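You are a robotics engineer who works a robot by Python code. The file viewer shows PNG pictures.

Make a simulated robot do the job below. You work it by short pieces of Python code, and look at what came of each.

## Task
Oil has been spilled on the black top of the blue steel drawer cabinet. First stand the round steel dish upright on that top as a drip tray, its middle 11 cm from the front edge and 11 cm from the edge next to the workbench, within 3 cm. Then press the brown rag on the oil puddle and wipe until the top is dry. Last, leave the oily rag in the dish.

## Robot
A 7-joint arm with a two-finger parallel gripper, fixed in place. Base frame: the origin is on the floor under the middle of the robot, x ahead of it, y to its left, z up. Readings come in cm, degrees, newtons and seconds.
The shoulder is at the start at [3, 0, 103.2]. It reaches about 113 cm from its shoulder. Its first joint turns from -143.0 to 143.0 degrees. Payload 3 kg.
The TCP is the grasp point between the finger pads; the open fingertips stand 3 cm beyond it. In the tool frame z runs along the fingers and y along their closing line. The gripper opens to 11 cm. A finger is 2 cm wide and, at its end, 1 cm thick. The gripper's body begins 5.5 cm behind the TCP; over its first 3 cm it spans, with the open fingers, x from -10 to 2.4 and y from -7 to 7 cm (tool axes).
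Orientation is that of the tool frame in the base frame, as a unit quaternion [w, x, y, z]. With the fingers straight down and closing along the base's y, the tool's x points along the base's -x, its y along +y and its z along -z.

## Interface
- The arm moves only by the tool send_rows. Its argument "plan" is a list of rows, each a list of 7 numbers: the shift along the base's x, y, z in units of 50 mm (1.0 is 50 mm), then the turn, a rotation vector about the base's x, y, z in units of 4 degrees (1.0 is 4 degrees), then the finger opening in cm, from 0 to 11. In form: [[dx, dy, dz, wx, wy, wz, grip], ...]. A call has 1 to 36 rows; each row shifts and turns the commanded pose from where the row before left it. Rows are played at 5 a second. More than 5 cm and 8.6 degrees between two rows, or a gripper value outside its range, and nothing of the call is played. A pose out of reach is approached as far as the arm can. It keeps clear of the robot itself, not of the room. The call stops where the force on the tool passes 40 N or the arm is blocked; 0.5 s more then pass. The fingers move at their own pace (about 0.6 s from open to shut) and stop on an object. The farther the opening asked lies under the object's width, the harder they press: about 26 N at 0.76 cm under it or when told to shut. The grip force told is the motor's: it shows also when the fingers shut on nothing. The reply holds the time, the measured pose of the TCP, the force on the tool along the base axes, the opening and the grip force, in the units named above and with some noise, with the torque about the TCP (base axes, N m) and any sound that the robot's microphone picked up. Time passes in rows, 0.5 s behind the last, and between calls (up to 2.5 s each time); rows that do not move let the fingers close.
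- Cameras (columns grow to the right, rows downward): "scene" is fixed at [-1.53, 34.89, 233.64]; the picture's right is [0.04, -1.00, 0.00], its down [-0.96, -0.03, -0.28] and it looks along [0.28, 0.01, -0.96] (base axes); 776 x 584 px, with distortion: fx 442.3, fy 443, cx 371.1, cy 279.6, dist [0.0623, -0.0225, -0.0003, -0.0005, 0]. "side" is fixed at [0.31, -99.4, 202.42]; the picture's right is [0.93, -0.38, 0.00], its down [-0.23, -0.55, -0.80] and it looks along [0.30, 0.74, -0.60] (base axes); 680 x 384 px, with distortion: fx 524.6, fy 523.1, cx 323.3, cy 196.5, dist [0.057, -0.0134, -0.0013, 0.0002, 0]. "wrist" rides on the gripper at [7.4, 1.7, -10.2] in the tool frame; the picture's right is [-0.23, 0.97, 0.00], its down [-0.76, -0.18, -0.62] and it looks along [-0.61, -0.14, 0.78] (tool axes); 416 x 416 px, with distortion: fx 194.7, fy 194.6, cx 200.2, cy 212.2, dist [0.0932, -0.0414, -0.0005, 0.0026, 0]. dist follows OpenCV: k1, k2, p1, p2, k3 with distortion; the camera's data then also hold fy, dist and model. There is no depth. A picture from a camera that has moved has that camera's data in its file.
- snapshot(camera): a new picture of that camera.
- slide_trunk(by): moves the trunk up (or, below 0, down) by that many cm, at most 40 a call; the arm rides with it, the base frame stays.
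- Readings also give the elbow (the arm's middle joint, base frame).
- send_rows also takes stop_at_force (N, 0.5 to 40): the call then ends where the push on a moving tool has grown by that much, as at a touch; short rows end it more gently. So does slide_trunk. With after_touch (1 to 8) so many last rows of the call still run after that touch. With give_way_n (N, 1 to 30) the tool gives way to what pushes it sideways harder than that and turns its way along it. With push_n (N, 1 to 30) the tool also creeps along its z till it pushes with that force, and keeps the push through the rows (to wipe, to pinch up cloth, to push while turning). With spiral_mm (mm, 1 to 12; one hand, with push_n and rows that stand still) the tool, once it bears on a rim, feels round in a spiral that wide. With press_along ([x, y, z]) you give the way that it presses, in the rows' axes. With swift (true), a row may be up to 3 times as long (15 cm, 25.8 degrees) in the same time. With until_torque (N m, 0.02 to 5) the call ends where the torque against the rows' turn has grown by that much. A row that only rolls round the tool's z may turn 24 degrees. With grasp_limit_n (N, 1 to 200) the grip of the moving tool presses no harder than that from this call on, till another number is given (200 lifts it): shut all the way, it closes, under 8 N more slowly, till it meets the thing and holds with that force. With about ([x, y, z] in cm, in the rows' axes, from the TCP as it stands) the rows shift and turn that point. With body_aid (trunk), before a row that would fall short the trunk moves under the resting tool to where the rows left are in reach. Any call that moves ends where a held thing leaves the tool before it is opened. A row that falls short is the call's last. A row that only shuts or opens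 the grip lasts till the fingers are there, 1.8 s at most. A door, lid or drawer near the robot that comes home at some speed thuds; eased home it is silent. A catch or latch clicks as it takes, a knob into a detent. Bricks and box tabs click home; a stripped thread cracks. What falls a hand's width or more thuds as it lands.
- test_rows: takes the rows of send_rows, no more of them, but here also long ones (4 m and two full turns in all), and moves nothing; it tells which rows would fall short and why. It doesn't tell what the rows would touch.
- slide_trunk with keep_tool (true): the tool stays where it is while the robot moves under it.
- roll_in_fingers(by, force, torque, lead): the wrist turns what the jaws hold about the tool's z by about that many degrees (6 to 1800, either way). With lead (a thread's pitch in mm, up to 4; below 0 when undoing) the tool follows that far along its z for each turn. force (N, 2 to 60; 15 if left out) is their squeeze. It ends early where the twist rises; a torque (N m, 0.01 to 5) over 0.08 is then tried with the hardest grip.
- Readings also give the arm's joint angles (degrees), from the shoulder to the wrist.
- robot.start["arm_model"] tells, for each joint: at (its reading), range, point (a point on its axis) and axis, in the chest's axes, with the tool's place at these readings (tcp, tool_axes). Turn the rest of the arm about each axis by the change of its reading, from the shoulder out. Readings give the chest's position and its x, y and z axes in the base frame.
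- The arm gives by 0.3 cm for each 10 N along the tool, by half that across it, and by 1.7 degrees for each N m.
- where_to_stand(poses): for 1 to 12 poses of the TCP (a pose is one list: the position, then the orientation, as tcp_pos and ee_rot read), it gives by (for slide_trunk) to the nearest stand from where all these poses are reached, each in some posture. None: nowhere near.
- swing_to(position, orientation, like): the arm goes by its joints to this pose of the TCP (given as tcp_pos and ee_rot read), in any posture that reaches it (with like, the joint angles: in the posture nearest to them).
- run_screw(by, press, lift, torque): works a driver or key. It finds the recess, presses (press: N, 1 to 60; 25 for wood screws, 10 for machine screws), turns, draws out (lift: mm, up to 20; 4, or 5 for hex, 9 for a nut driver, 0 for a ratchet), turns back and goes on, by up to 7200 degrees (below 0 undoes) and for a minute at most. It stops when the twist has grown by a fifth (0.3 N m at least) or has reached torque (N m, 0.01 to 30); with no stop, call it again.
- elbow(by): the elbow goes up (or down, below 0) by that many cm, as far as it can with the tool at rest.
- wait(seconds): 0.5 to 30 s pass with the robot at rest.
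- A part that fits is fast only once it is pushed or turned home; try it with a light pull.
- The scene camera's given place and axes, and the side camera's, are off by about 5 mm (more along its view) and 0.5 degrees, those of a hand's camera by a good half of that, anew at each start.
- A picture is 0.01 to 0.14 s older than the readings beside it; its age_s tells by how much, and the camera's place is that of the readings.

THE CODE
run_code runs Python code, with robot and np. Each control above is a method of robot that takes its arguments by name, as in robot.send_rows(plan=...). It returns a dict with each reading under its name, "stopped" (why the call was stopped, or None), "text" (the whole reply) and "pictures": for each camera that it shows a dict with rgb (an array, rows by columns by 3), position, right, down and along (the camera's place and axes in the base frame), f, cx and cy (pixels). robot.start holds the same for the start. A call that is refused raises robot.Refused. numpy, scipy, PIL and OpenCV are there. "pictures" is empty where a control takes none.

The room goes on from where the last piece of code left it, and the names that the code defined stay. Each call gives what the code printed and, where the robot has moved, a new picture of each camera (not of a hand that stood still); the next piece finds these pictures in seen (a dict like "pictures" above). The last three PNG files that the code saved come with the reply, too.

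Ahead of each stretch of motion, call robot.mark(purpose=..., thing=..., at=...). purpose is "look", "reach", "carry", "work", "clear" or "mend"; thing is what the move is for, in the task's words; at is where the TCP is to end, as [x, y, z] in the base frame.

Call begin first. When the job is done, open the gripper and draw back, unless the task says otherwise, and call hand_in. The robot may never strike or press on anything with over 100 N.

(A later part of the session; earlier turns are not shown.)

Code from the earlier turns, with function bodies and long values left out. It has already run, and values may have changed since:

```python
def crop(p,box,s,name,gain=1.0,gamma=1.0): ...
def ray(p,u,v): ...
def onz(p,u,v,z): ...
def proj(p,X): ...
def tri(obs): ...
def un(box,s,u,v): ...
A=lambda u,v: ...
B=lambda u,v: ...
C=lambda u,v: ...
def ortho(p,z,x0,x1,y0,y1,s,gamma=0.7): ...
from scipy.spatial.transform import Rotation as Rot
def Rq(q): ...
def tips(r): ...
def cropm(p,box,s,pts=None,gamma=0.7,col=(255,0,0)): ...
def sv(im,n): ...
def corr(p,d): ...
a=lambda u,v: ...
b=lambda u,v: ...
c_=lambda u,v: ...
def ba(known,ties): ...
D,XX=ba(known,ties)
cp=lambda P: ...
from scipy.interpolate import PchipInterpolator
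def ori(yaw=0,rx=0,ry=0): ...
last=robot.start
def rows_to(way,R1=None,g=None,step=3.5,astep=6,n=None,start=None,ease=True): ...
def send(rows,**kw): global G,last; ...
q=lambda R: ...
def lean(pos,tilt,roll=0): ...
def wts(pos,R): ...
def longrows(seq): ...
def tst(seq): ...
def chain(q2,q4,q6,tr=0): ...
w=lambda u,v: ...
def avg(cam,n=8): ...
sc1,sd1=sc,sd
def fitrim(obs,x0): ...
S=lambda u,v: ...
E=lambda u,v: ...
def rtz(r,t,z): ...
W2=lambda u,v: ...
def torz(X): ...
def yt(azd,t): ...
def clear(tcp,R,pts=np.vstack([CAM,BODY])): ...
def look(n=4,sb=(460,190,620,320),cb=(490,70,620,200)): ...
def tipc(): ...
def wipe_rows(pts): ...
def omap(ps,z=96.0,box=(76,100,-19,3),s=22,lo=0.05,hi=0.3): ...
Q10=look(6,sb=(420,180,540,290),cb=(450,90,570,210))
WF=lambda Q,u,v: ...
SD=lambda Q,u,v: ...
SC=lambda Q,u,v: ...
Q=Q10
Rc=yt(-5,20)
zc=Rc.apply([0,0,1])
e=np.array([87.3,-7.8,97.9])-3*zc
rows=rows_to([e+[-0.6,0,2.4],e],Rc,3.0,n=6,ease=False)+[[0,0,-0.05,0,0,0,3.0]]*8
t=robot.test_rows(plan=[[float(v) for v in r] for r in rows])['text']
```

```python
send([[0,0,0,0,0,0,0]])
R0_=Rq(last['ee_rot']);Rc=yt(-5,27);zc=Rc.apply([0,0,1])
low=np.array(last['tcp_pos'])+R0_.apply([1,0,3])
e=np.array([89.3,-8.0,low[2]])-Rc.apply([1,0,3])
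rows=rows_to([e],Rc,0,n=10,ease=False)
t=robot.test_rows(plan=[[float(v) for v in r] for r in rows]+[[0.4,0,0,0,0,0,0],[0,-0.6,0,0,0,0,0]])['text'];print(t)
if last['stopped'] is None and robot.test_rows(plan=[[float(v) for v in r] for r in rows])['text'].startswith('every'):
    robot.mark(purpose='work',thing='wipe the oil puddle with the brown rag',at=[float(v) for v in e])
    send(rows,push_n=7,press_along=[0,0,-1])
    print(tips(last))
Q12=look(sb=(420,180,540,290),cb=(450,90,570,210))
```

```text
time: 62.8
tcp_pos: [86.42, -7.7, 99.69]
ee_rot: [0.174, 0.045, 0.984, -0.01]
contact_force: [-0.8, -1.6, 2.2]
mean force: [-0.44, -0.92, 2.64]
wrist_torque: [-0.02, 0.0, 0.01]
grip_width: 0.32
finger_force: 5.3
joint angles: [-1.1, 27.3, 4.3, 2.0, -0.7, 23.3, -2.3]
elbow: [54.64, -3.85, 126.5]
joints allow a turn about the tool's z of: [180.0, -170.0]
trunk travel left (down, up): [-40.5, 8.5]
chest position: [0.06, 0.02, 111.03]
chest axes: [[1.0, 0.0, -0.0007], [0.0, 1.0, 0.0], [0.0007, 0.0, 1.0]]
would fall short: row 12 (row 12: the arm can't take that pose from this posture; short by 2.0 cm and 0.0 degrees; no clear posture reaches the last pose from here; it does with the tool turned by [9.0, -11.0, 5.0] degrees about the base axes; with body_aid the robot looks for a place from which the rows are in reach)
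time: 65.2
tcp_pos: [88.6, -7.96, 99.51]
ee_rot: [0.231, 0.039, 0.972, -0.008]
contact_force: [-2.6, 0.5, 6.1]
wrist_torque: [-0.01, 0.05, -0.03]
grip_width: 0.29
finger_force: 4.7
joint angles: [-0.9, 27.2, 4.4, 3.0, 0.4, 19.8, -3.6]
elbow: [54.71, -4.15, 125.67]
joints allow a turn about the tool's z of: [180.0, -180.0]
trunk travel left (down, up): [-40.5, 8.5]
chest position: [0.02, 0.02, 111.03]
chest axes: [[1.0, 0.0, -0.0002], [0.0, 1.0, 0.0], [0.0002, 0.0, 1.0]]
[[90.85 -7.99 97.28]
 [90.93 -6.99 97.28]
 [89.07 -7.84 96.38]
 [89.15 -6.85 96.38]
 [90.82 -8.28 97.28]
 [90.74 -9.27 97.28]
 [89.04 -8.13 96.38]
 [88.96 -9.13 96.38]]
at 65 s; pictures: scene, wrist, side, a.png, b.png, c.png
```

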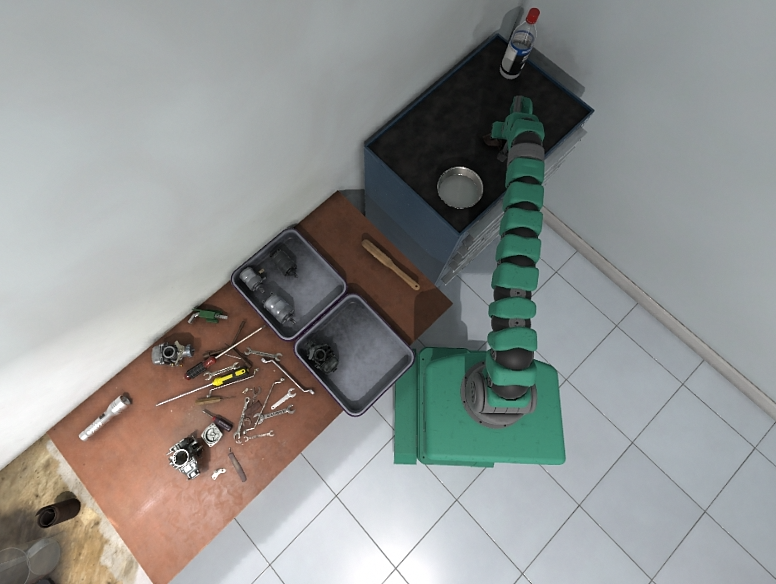

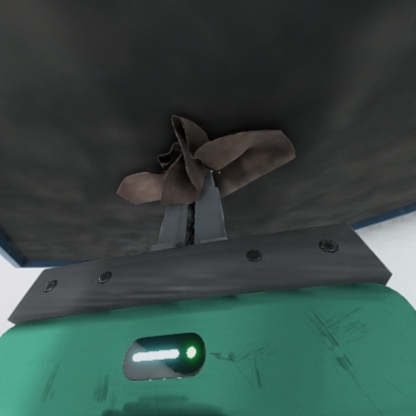

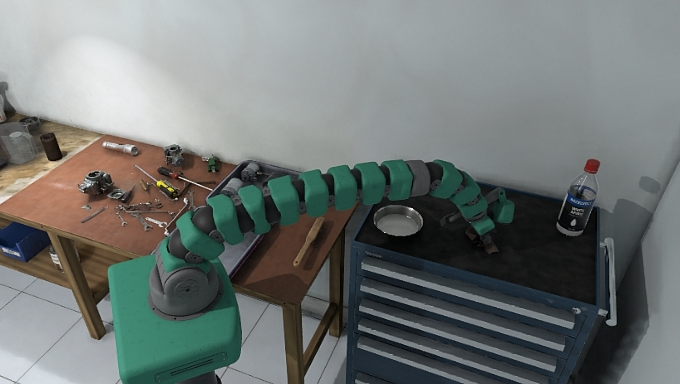

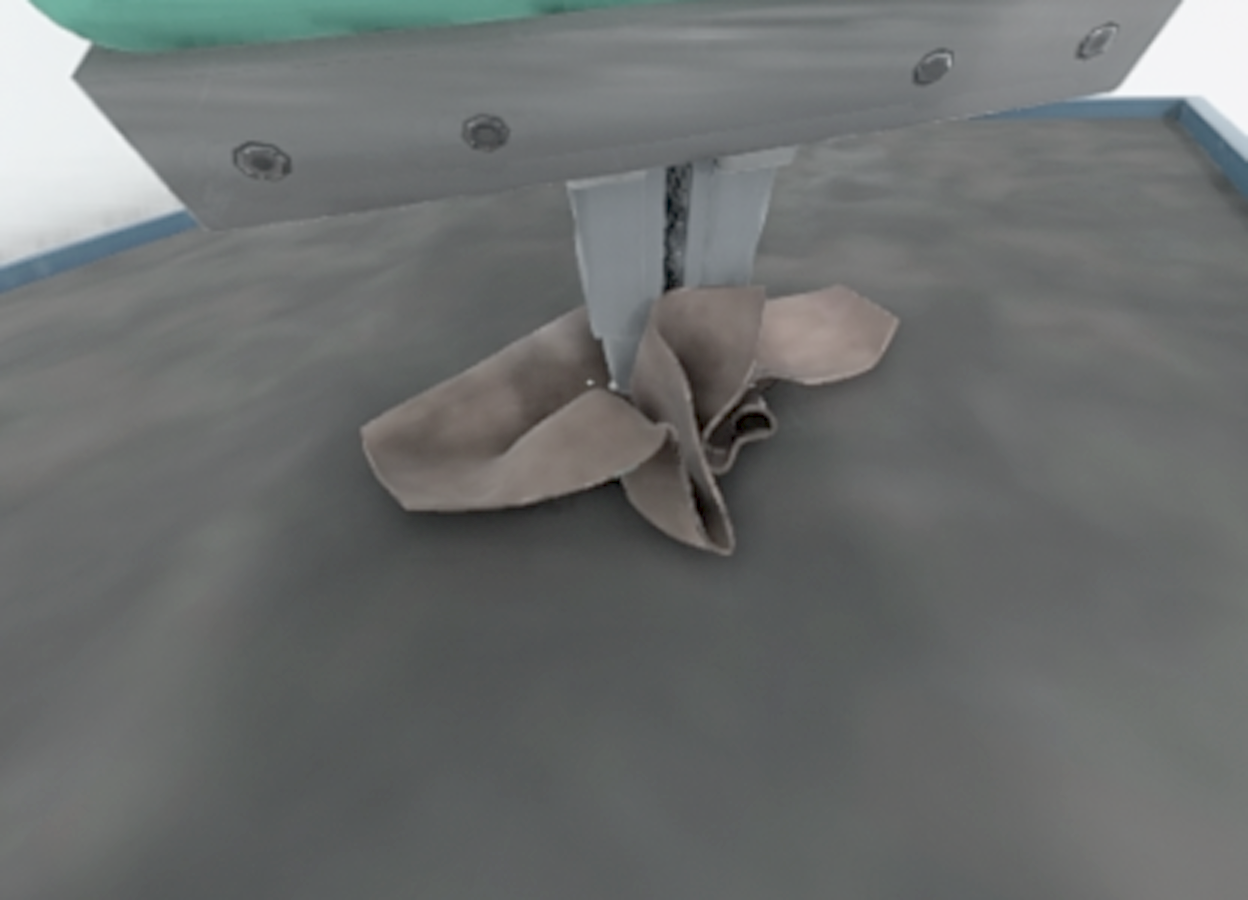

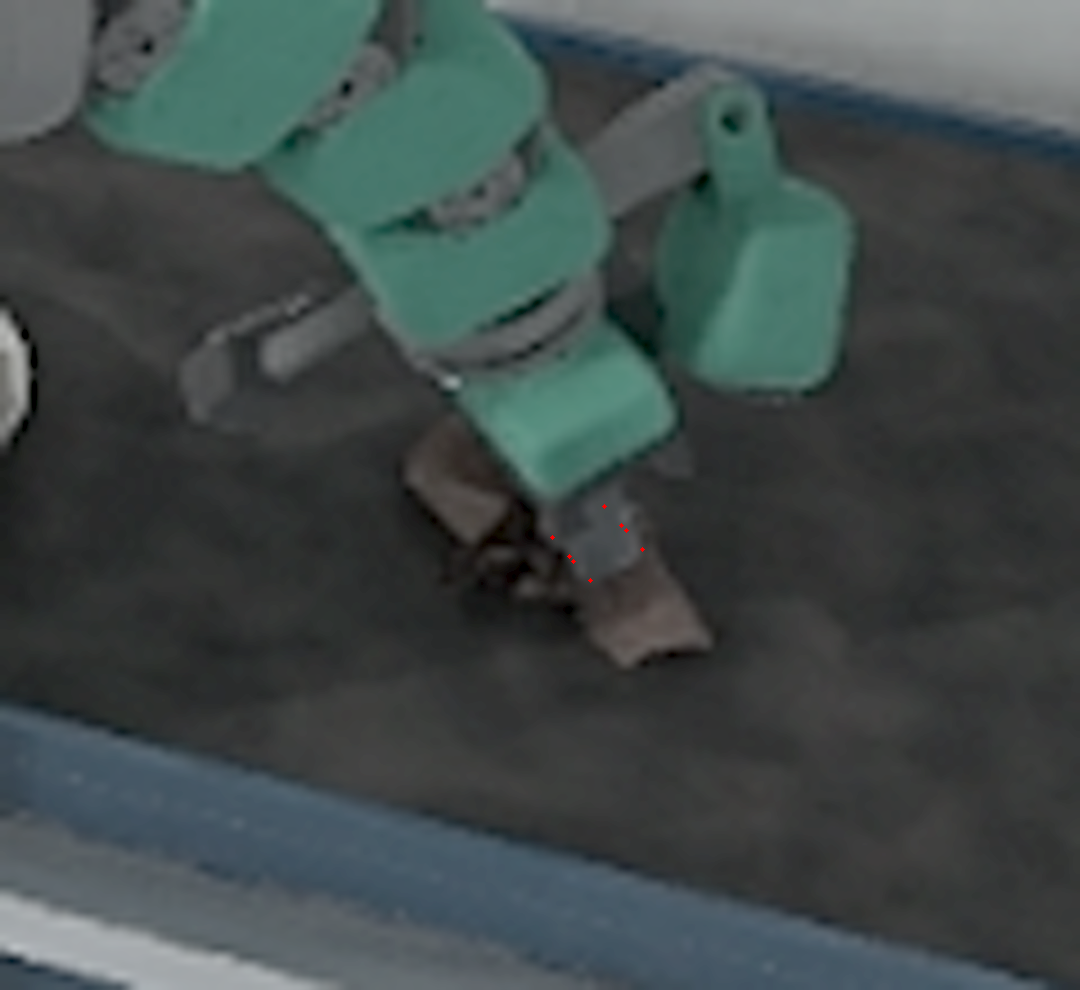

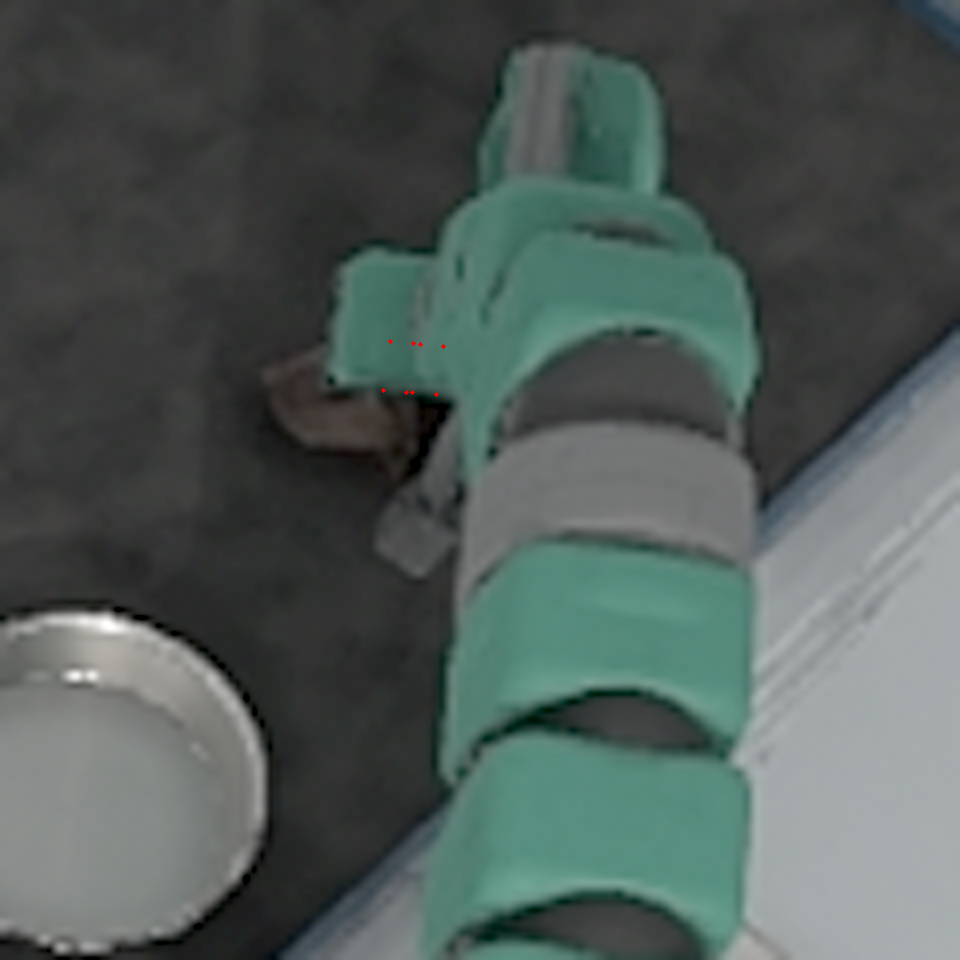

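```python
def lowc(): return np.array(last['tcp_pos'])+Rq(last['ee_rot']).apply([1,0,3])
def wipe_rows(pts,dt=0):
    P=np.vstack([lowc()[:2],pts]);d=np.diff(P,axis=0)/5
    rows=[[a,b,0,0,0,0,0] for a,b in d]
    if dt:
        R0=Rq(last['ee_rot']);rv=-R0.apply([0,1,0])*dt
        c=R0.apply([1,0,3])-(Rot.from_rotvec(np.radians(rv))*R0).apply([1,0,3])
        for r in rows[:4]:
            for k in range(3): r[k]+=c[k]/20;r[3+k]=rv[k]/16
    return [[float(v) for v in r] for r in rows]
s_=np.linspace(0,1,37)[1:]
ang=np.radians(90-s_*(270+360))
pts=np.c_[89.3-1.0*s_+(1.0+2.4*s_)*np.cos(ang),-8+(0.8+3.0*s_)*np.sin(ang)]
print(pts.min(0),pts.max(0))
rows=wipe_rows(pts,3)
t=robot.test_rows(plan=rows)['text'];print(t)
if t.startswith('every'):
    robot.mark(purpose='work',thing='wipe the oil puddle with the brown rag',at=[84.3,-8.0,99.5])
    send(rows,push_n=8,press_along=[0,0,-1])
    print(lowc())
    Q13=look(8,sb=(420,180,540,290),cb=(450,90,570,210));Q=Q13
    sv(np.hstack([omap([Q['side'],Q['scene']],lo=0.03),omap([Q['wrist']],hi=0.4)]),'c.png')
```

```text
[ 84.9  -11.38] [91.3  -5.47]
every row is in reach
time: 72.8
tcp_pos: [84.52, -8.23, 99.47]
ee_rot: [0.261, 0.041, 0.964, -0.011]
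contact_force: [0.1, -2.1, 6.6]
wrist_torque: [-0.11, -0.01, 0.0]
grip_width: 0.32
finger_force: 4.8
joint angles: [0.4, 22.3, 4.2, 11.6, -2.0, 12.1, -2.9]
elbow: [51.79, -4.71, 131.17]
joints allow a turn about the tool's z of: [190.0, -180.0]
trunk travel left (down, up): [-40.5, 8.5]
chest position: [0.03, 0.01, 111.03]
chest axes: [[1.0, 0.0, -0.0003], [0.0, 1.0, 0.0001], [0.0003, -0.0001, 1.0]]
[85.17 -8.28 96.38]
at 73 s; pictures: scene, wrist, side, a.png, b.png, c.png
```

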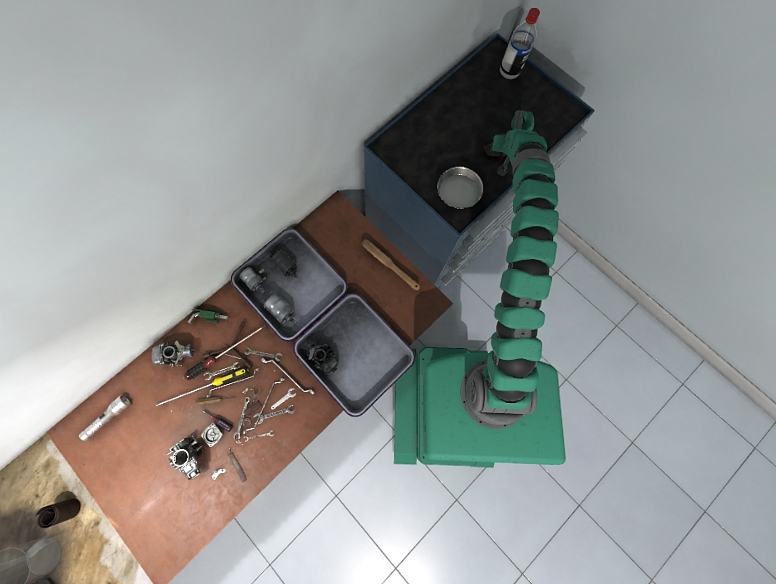

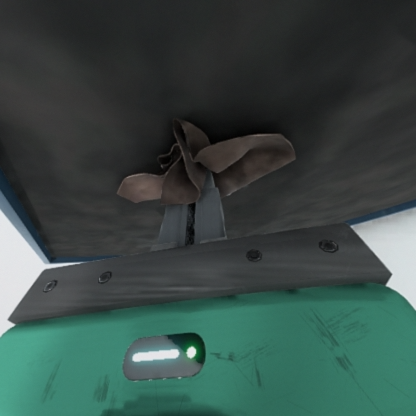

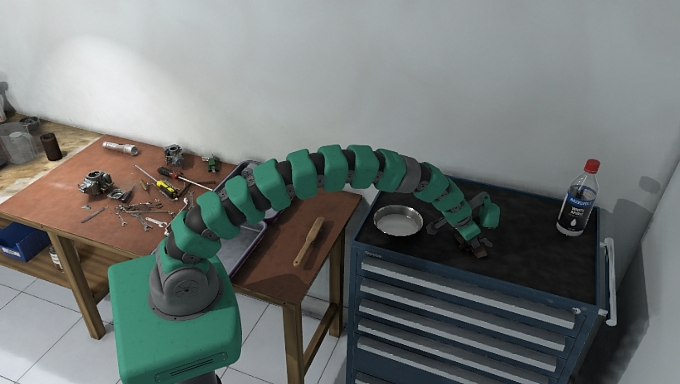

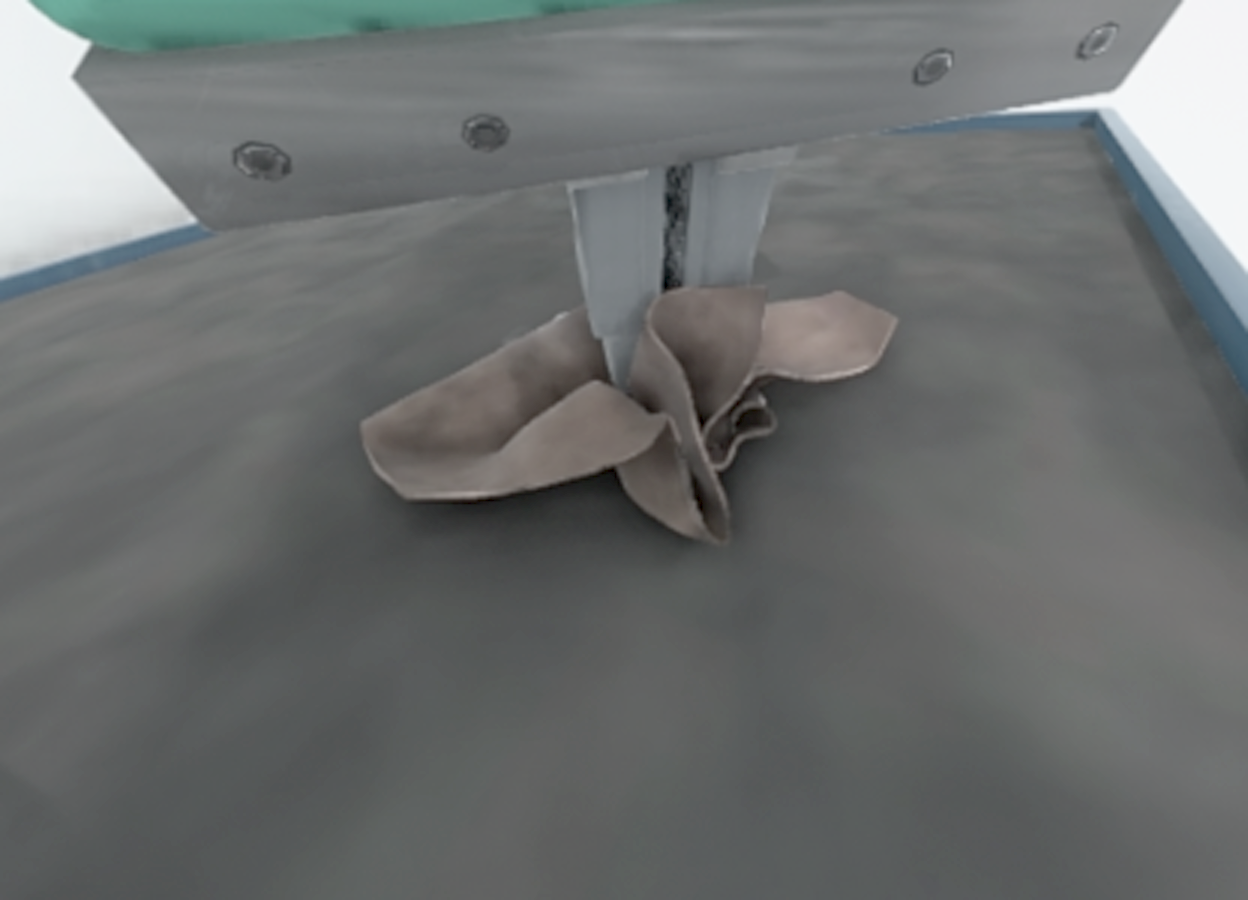

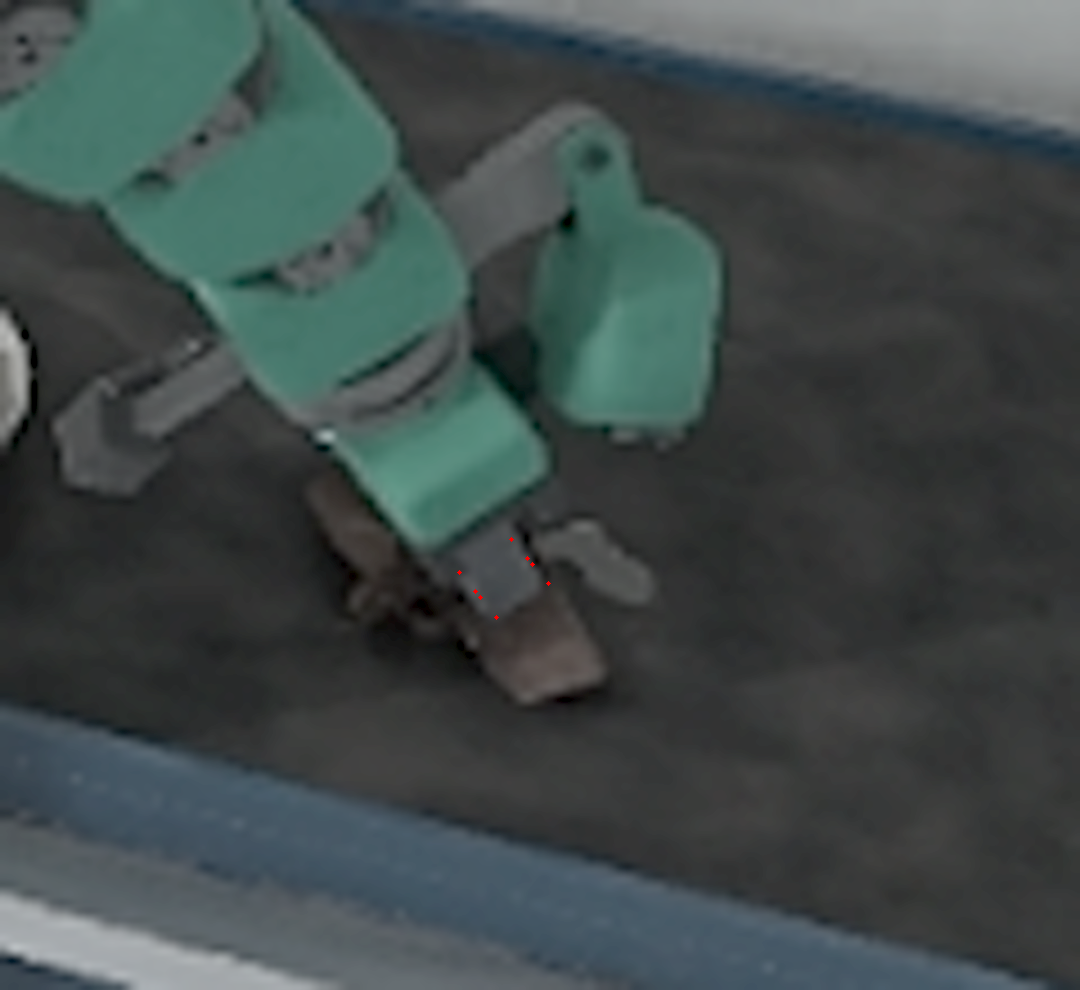

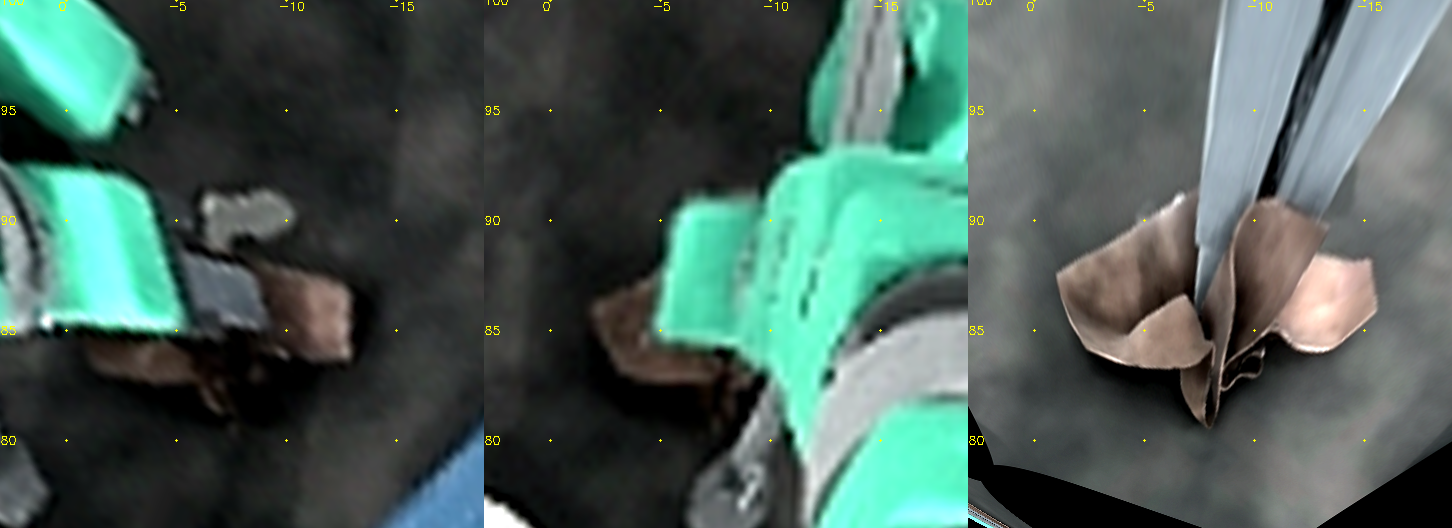

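```python
from scipy.interpolate import CubicSpline
def resample(W,n):
    W=np.array(W,float);s=np.r_[0,np.cumsum(np.linalg.norm(np.diff(W,axis=0),axis=1))]
    return PchipInterpolator(s/s[-1],W)(np.linspace(0,1,n+1)[1:])
def do_wipe(pts,dt=0,f=9):
    rows=wipe_rows(pts,dt)
    t=robot.test_rows(plan=rows)['text']
    assert t.startswith('every'),t
    robot.mark(purpose='work',thing='wipe the oil puddle with the brown rag',at=[float(pts[-1][0])-0.7,float(pts[-1][1]),99.4])
    r=send(rows,push_n=f,press_along=[0,0,-1]);print(lowc())
    assert r['stopped'] is None
do_wipe(resample([lowc()[:2],[88,-6.8],[90.2,-6.4],[90.4,-10.2],[91.2,-6.2],[91.6,-10.0]],36),dt=2)
do_wipe(resample([lowc()[:2],[92,-6.3],[91,-10.2],[90.3,-6.0],[89.3,-10.0],[84.5,-7.5]],36))
Q14=look(10,sb=(420,180,540,290),cb=(450,90,570,210));Q=Q14
sv(np.hstack([omap([Q['side'],Q['scene']],lo=0.03),omap([Q['wrist']],hi=0.4)]),'c.png')
```

```text
time: 80.4
tcp_pos: [90.69, -9.65, 99.43]
ee_rot: [0.277, 0.042, 0.96, -0.008]
contact_force: [-0.8, 2.7, 7.0]
wrist_torque: [0.06, -0.07, 0.0]
grip_width: 0.25
finger_force: 3.8
joint angles: [1.7, 27.8, 3.5, 2.7, 2.3, 17.9, -4.8]
elbow: [55.0, -5.56, 124.68]
joints allow a turn about the tool's z of: [180.0, -170.0]
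trunk travel left (down, up): [-40.5, 8.5]
chest position: [0.03, 0.03, 111.02]
chest axes: [[1.0, 0.0, -0.0003], [0.0, 1.0, -0.0001], [0.0003, 0.0001, 1.0]]
[91.44 -9.69 96.36]
time: 88.0
tcp_pos: [83.94, -7.82, 99.26]
ee_rot: [0.281, 0.041, 0.959, -0.012]
contact_force: [2.5, -3.6, 11.5]
wrist_torque: [-0.12, -0.16, -0.01]
grip_width: 0.3
finger_force: 4.1
joint angles: [1.4, 21.5, 3.3, 13.2, -2.2, 9.9, -1.7]
elbow: [50.99, -4.56, 131.7]
joints allow a turn about the tool's z of: [190.0, -170.0]
trunk travel left (down, up): [-40.5, 8.5]
chest position: [0.01, 0.01, 111.03]
chest axes: [[1.0, 0.0, -0.0002], [0.0, 1.0, 0.0001], [0.0002, -0.0001, 1.0]]
[84.71 -7.89 96.19]
at 88 s; pictures: scene, wrist, side, a.png, b.png, c.png
```

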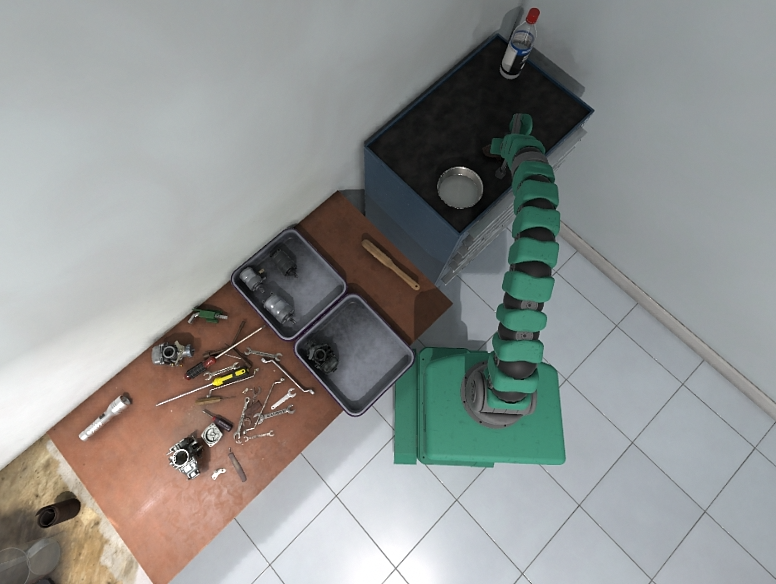

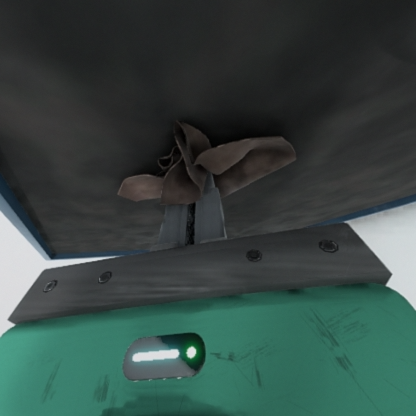

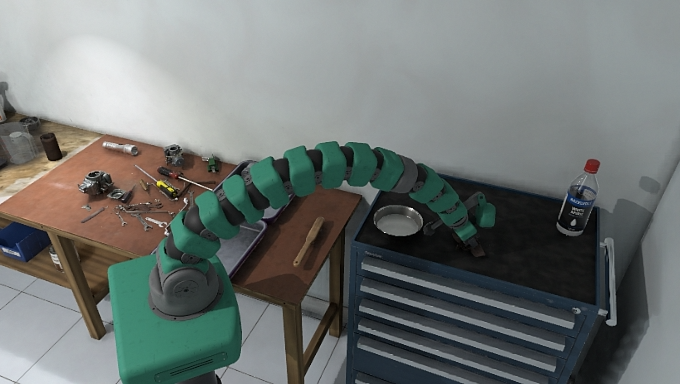

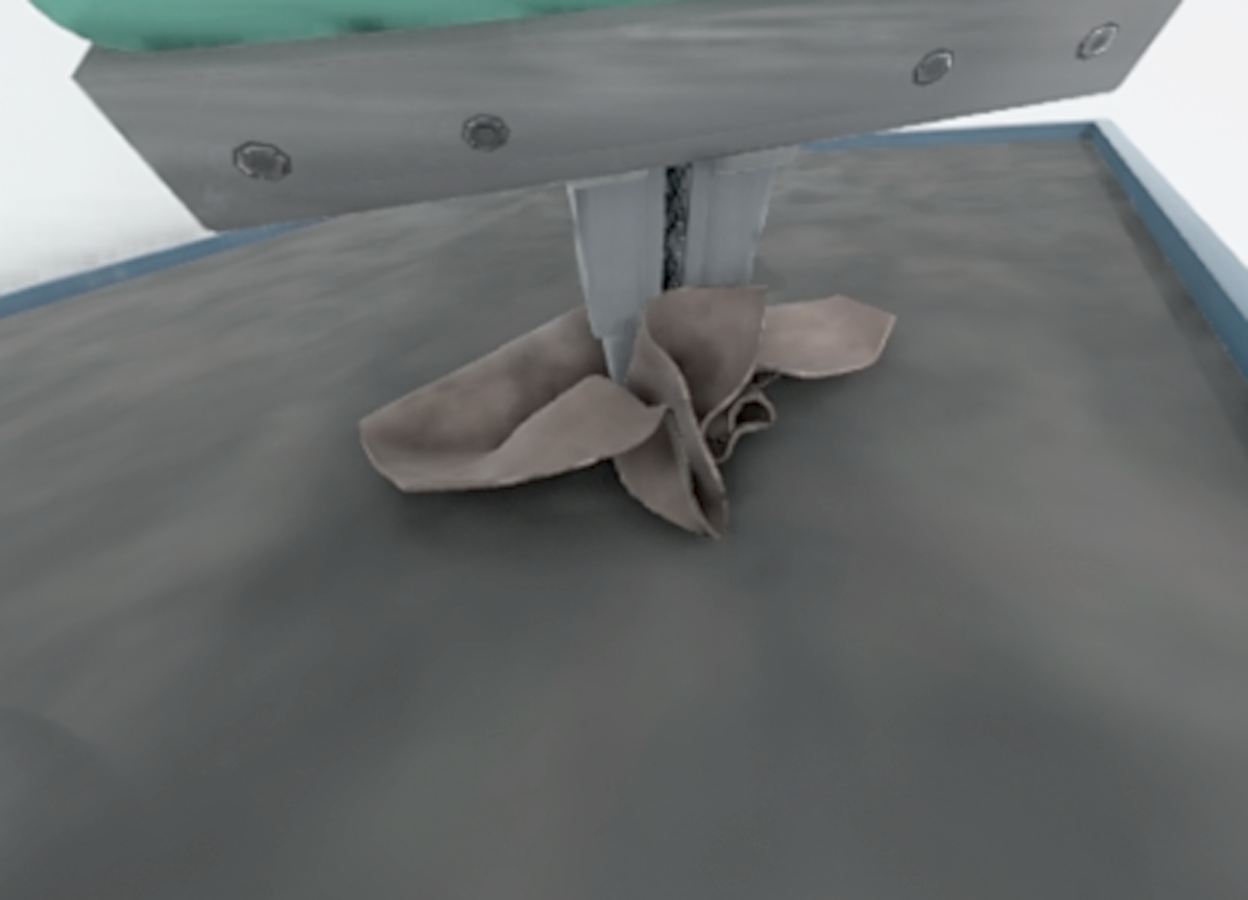

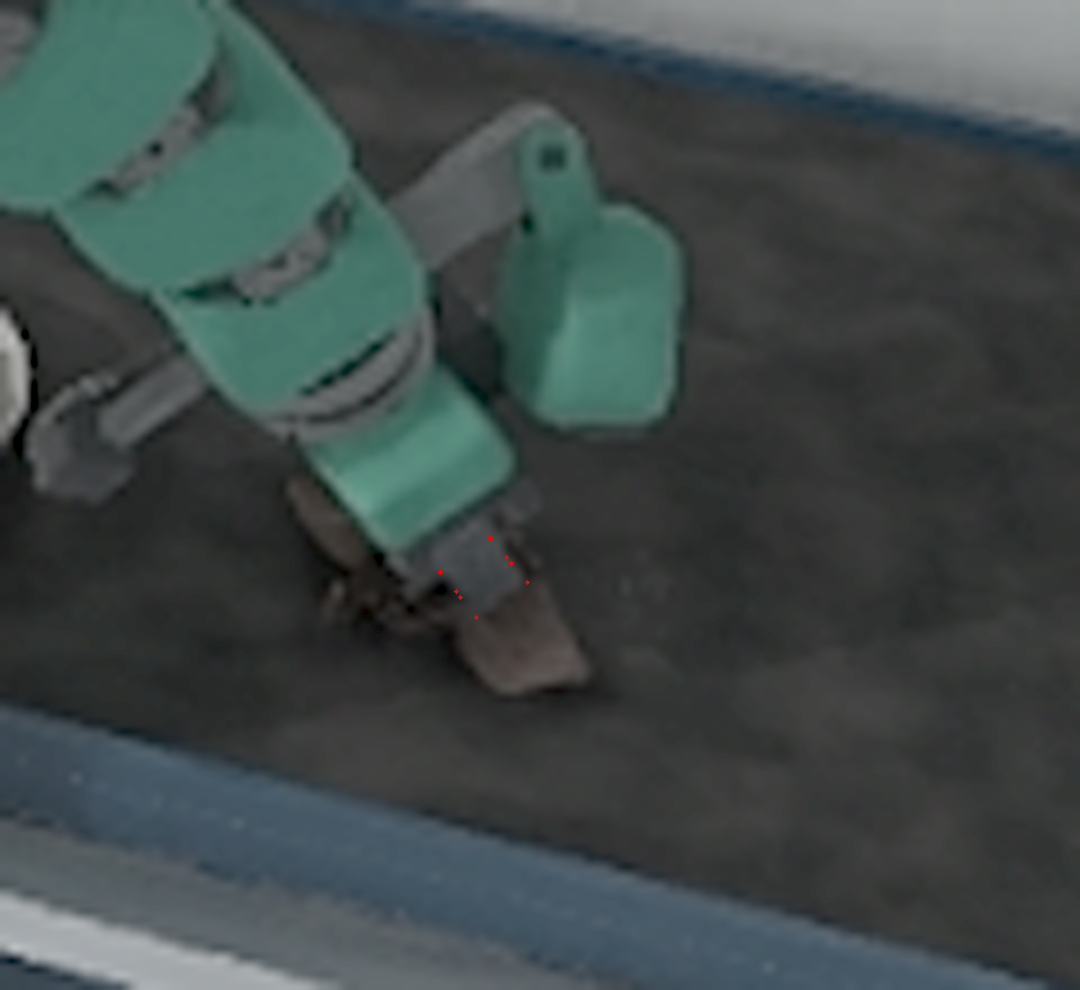

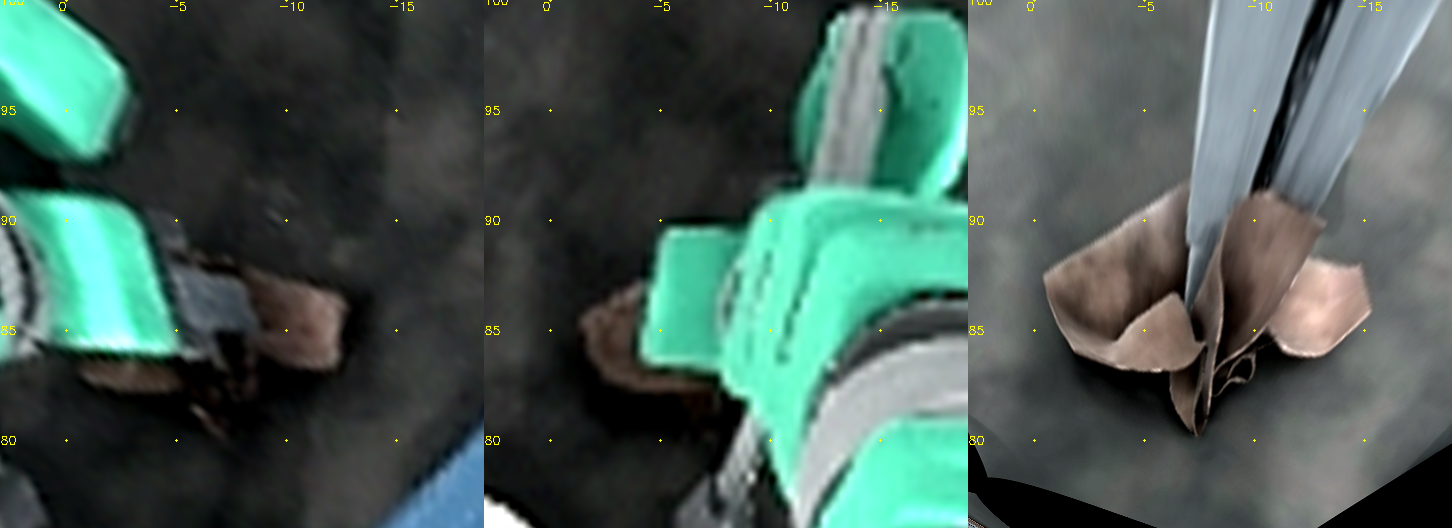

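```python
def avgf(cam,n=24):
    ps=[robot.snapshot(camera=cam)['pictures'][cam] for i in range(n)]
    p=corr(ps[-1],D[cam]);p['rgb']=np.mean([x['rgb'] for x in ps],0);return p
def ratio(p,p0,sig=7):
    a=p['rgb'].astype(float).mean(2);b=p0['rgb'].astype(float).mean(2)
    l=np.log((a+3)/(b+3)).astype(np.float32)
    from scipy.ndimage import median_filter
    l=l-median_filter(l,size=21)
    q_=dict(p);q_['rgb']=np.repeat(np.clip(128+l*600,0,255).astype(np.uint8)[...,None],3,2);return q_
sd=avgf('side');sc=avgf('scene')
sv(np.vstack([np.hstack([omap([sd1,sd],lo=0.03,hi=0.16),omap([ratio(sd,sd1)],lo=0,hi=1)]),np.hstack([omap([sc1,sc],lo=0.03,hi=0.16),omap([ratio(sc,sc1)],lo=0,hi=1)])]),'a.png')
```

```text
at 88 s; pictures: a.png
```

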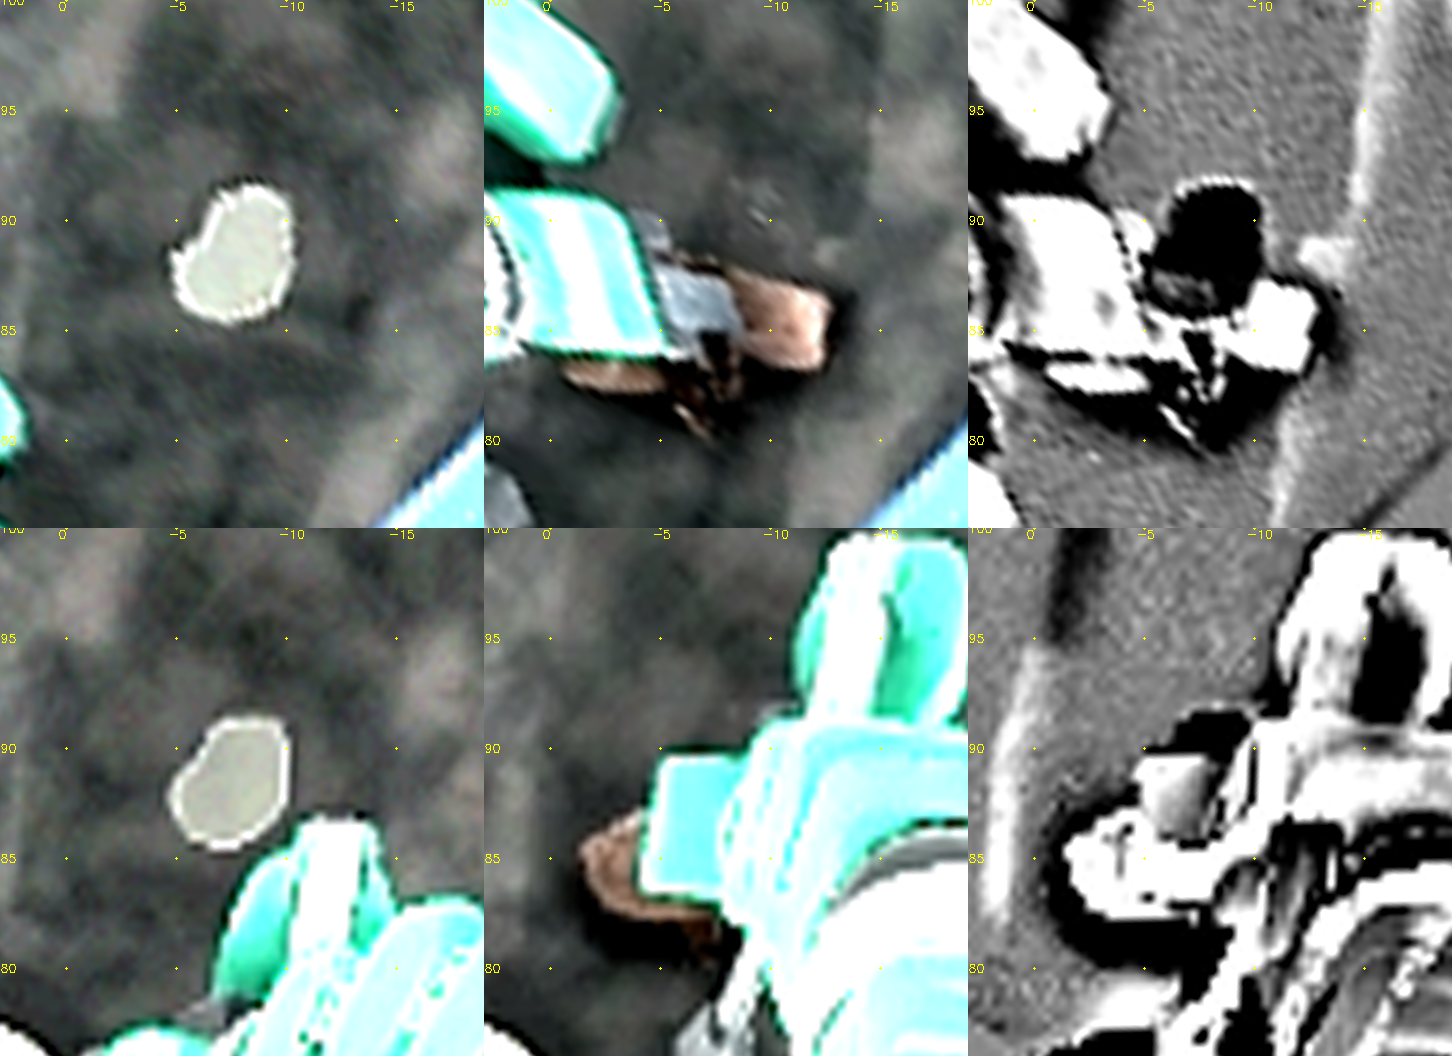

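```python
do_wipe(resample([lowc()[:2],[88.5,-8.5],[91.0,-10.3],[92.6,-9.8],[92.6,-6.5],[91.7,-7.5],[91.5,-11.2]],36),dt=1.8,f=7)
do_wipe(resample([lowc()[:2],[90.8,-9],[90.5,-4.6],[89.5,-8],[89.0,-12.2],[88.0,-8.5]],36),f=7)
do_wipe(resample([lowc()[:2],[87.8,-4.6],[86.8,-7],[86.4,-10.5],[85.4,-8.5],[85.0,-5.8]],28),f=7)
Q15=look(6,sb=(420,180,540,290),cb=(450,90,570,210));Q=Q15
sd=avgf('side');sc=avgf('scene')
sv(np.vstack([np.hstack([omap([sd1,sd],lo=0.03,hi=0.16),omap([ratio(sd,sd1)],lo=0,hi=1)]),np.hstack([omap([sc1,sc],lo=0.03,hi=0.16),omap([ratio(sc,sc1)],lo=0,hi=1)])]),'c.png')
```

```text
time: 95.6
tcp_pos: [90.48, -10.75, 99.38]
ee_rot: [0.292, 0.039, 0.956, -0.01]
contact_force: [0.9, 1.8, 7.0]
wrist_torque: [0.06, -0.08, 0.04]
grip_width: 0.29
finger_force: 3.9
joint angles: [2.6, 27.0, 3.5, 4.4, 2.8, 15.9, -6.5]
elbow: [54.37, -6.21, 125.45]
joints allow a turn about the tool's z of: [180.0, -170.0]
trunk travel left (down, up): [-40.5, 8.5]
chest position: [0.03, 0.04, 111.03]
chest axes: [[1.0, 0.0, -0.0003], [0.0, 1.0, -0.0002], [0.0003, 0.0002, 1.0]]
[ 91.32 -10.81  96.33]
time: 103.3
tcp_pos: [87.18, -8.7, 99.32]
ee_rot: [0.292, 0.039, 0.955, -0.013]
contact_force: [0.6, -4.3, 10.3]
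wrist_torque: [-0.15, -0.1, -0.01]
grip_width: 0.3
finger_force: 5.1
joint angles: [1.4, 23.6, 3.5, 10.0, -0.3, 11.7, -3.9]
elbow: [52.31, -4.88, 129.35]
joints allow a turn about the tool's z of: [190.0, -180.0]
trunk travel left (down, up): [-40.5, 8.5]
chest position: [0.02, -0.0, 111.03]
chest axes: [[1.0, 0.0, -0.0002], [0.0, 1.0, 0.0002], [0.0002, -0.0002, 1.0]]
[88.03 -8.78 96.27]
time: 109.4
tcp_pos: [84.08, -5.74, 99.36]
ee_rot: [0.292, 0.038, 0.956, -0.013]
contact_force: [0.4, -2.9, 8.2]
wrist_torque: [-0.13, -0.07, 0.0]
grip_width: 0.3
finger_force: 4.5
joint angles: [1.1, 21.3, 2.2, 13.8, -3.3, 8.9, 1.4]
elbow: [51.19, -3.18, 132.07]
joints allow a turn about the tool's z of: [190.0, -190.0]
trunk travel left (down, up): [-40.5, 8.5]
chest position: [0.03, 0.01, 111.03]
chest axes: [[1.0, 0.0, -0.0003], [0.0, 1.0, 0.0001], [0.0003, -0.0001, 1.0]]
[84.92 -5.82 96.31]
at 109 s; pictures: scene, wrist, side, a.png, b.png, c.png
```

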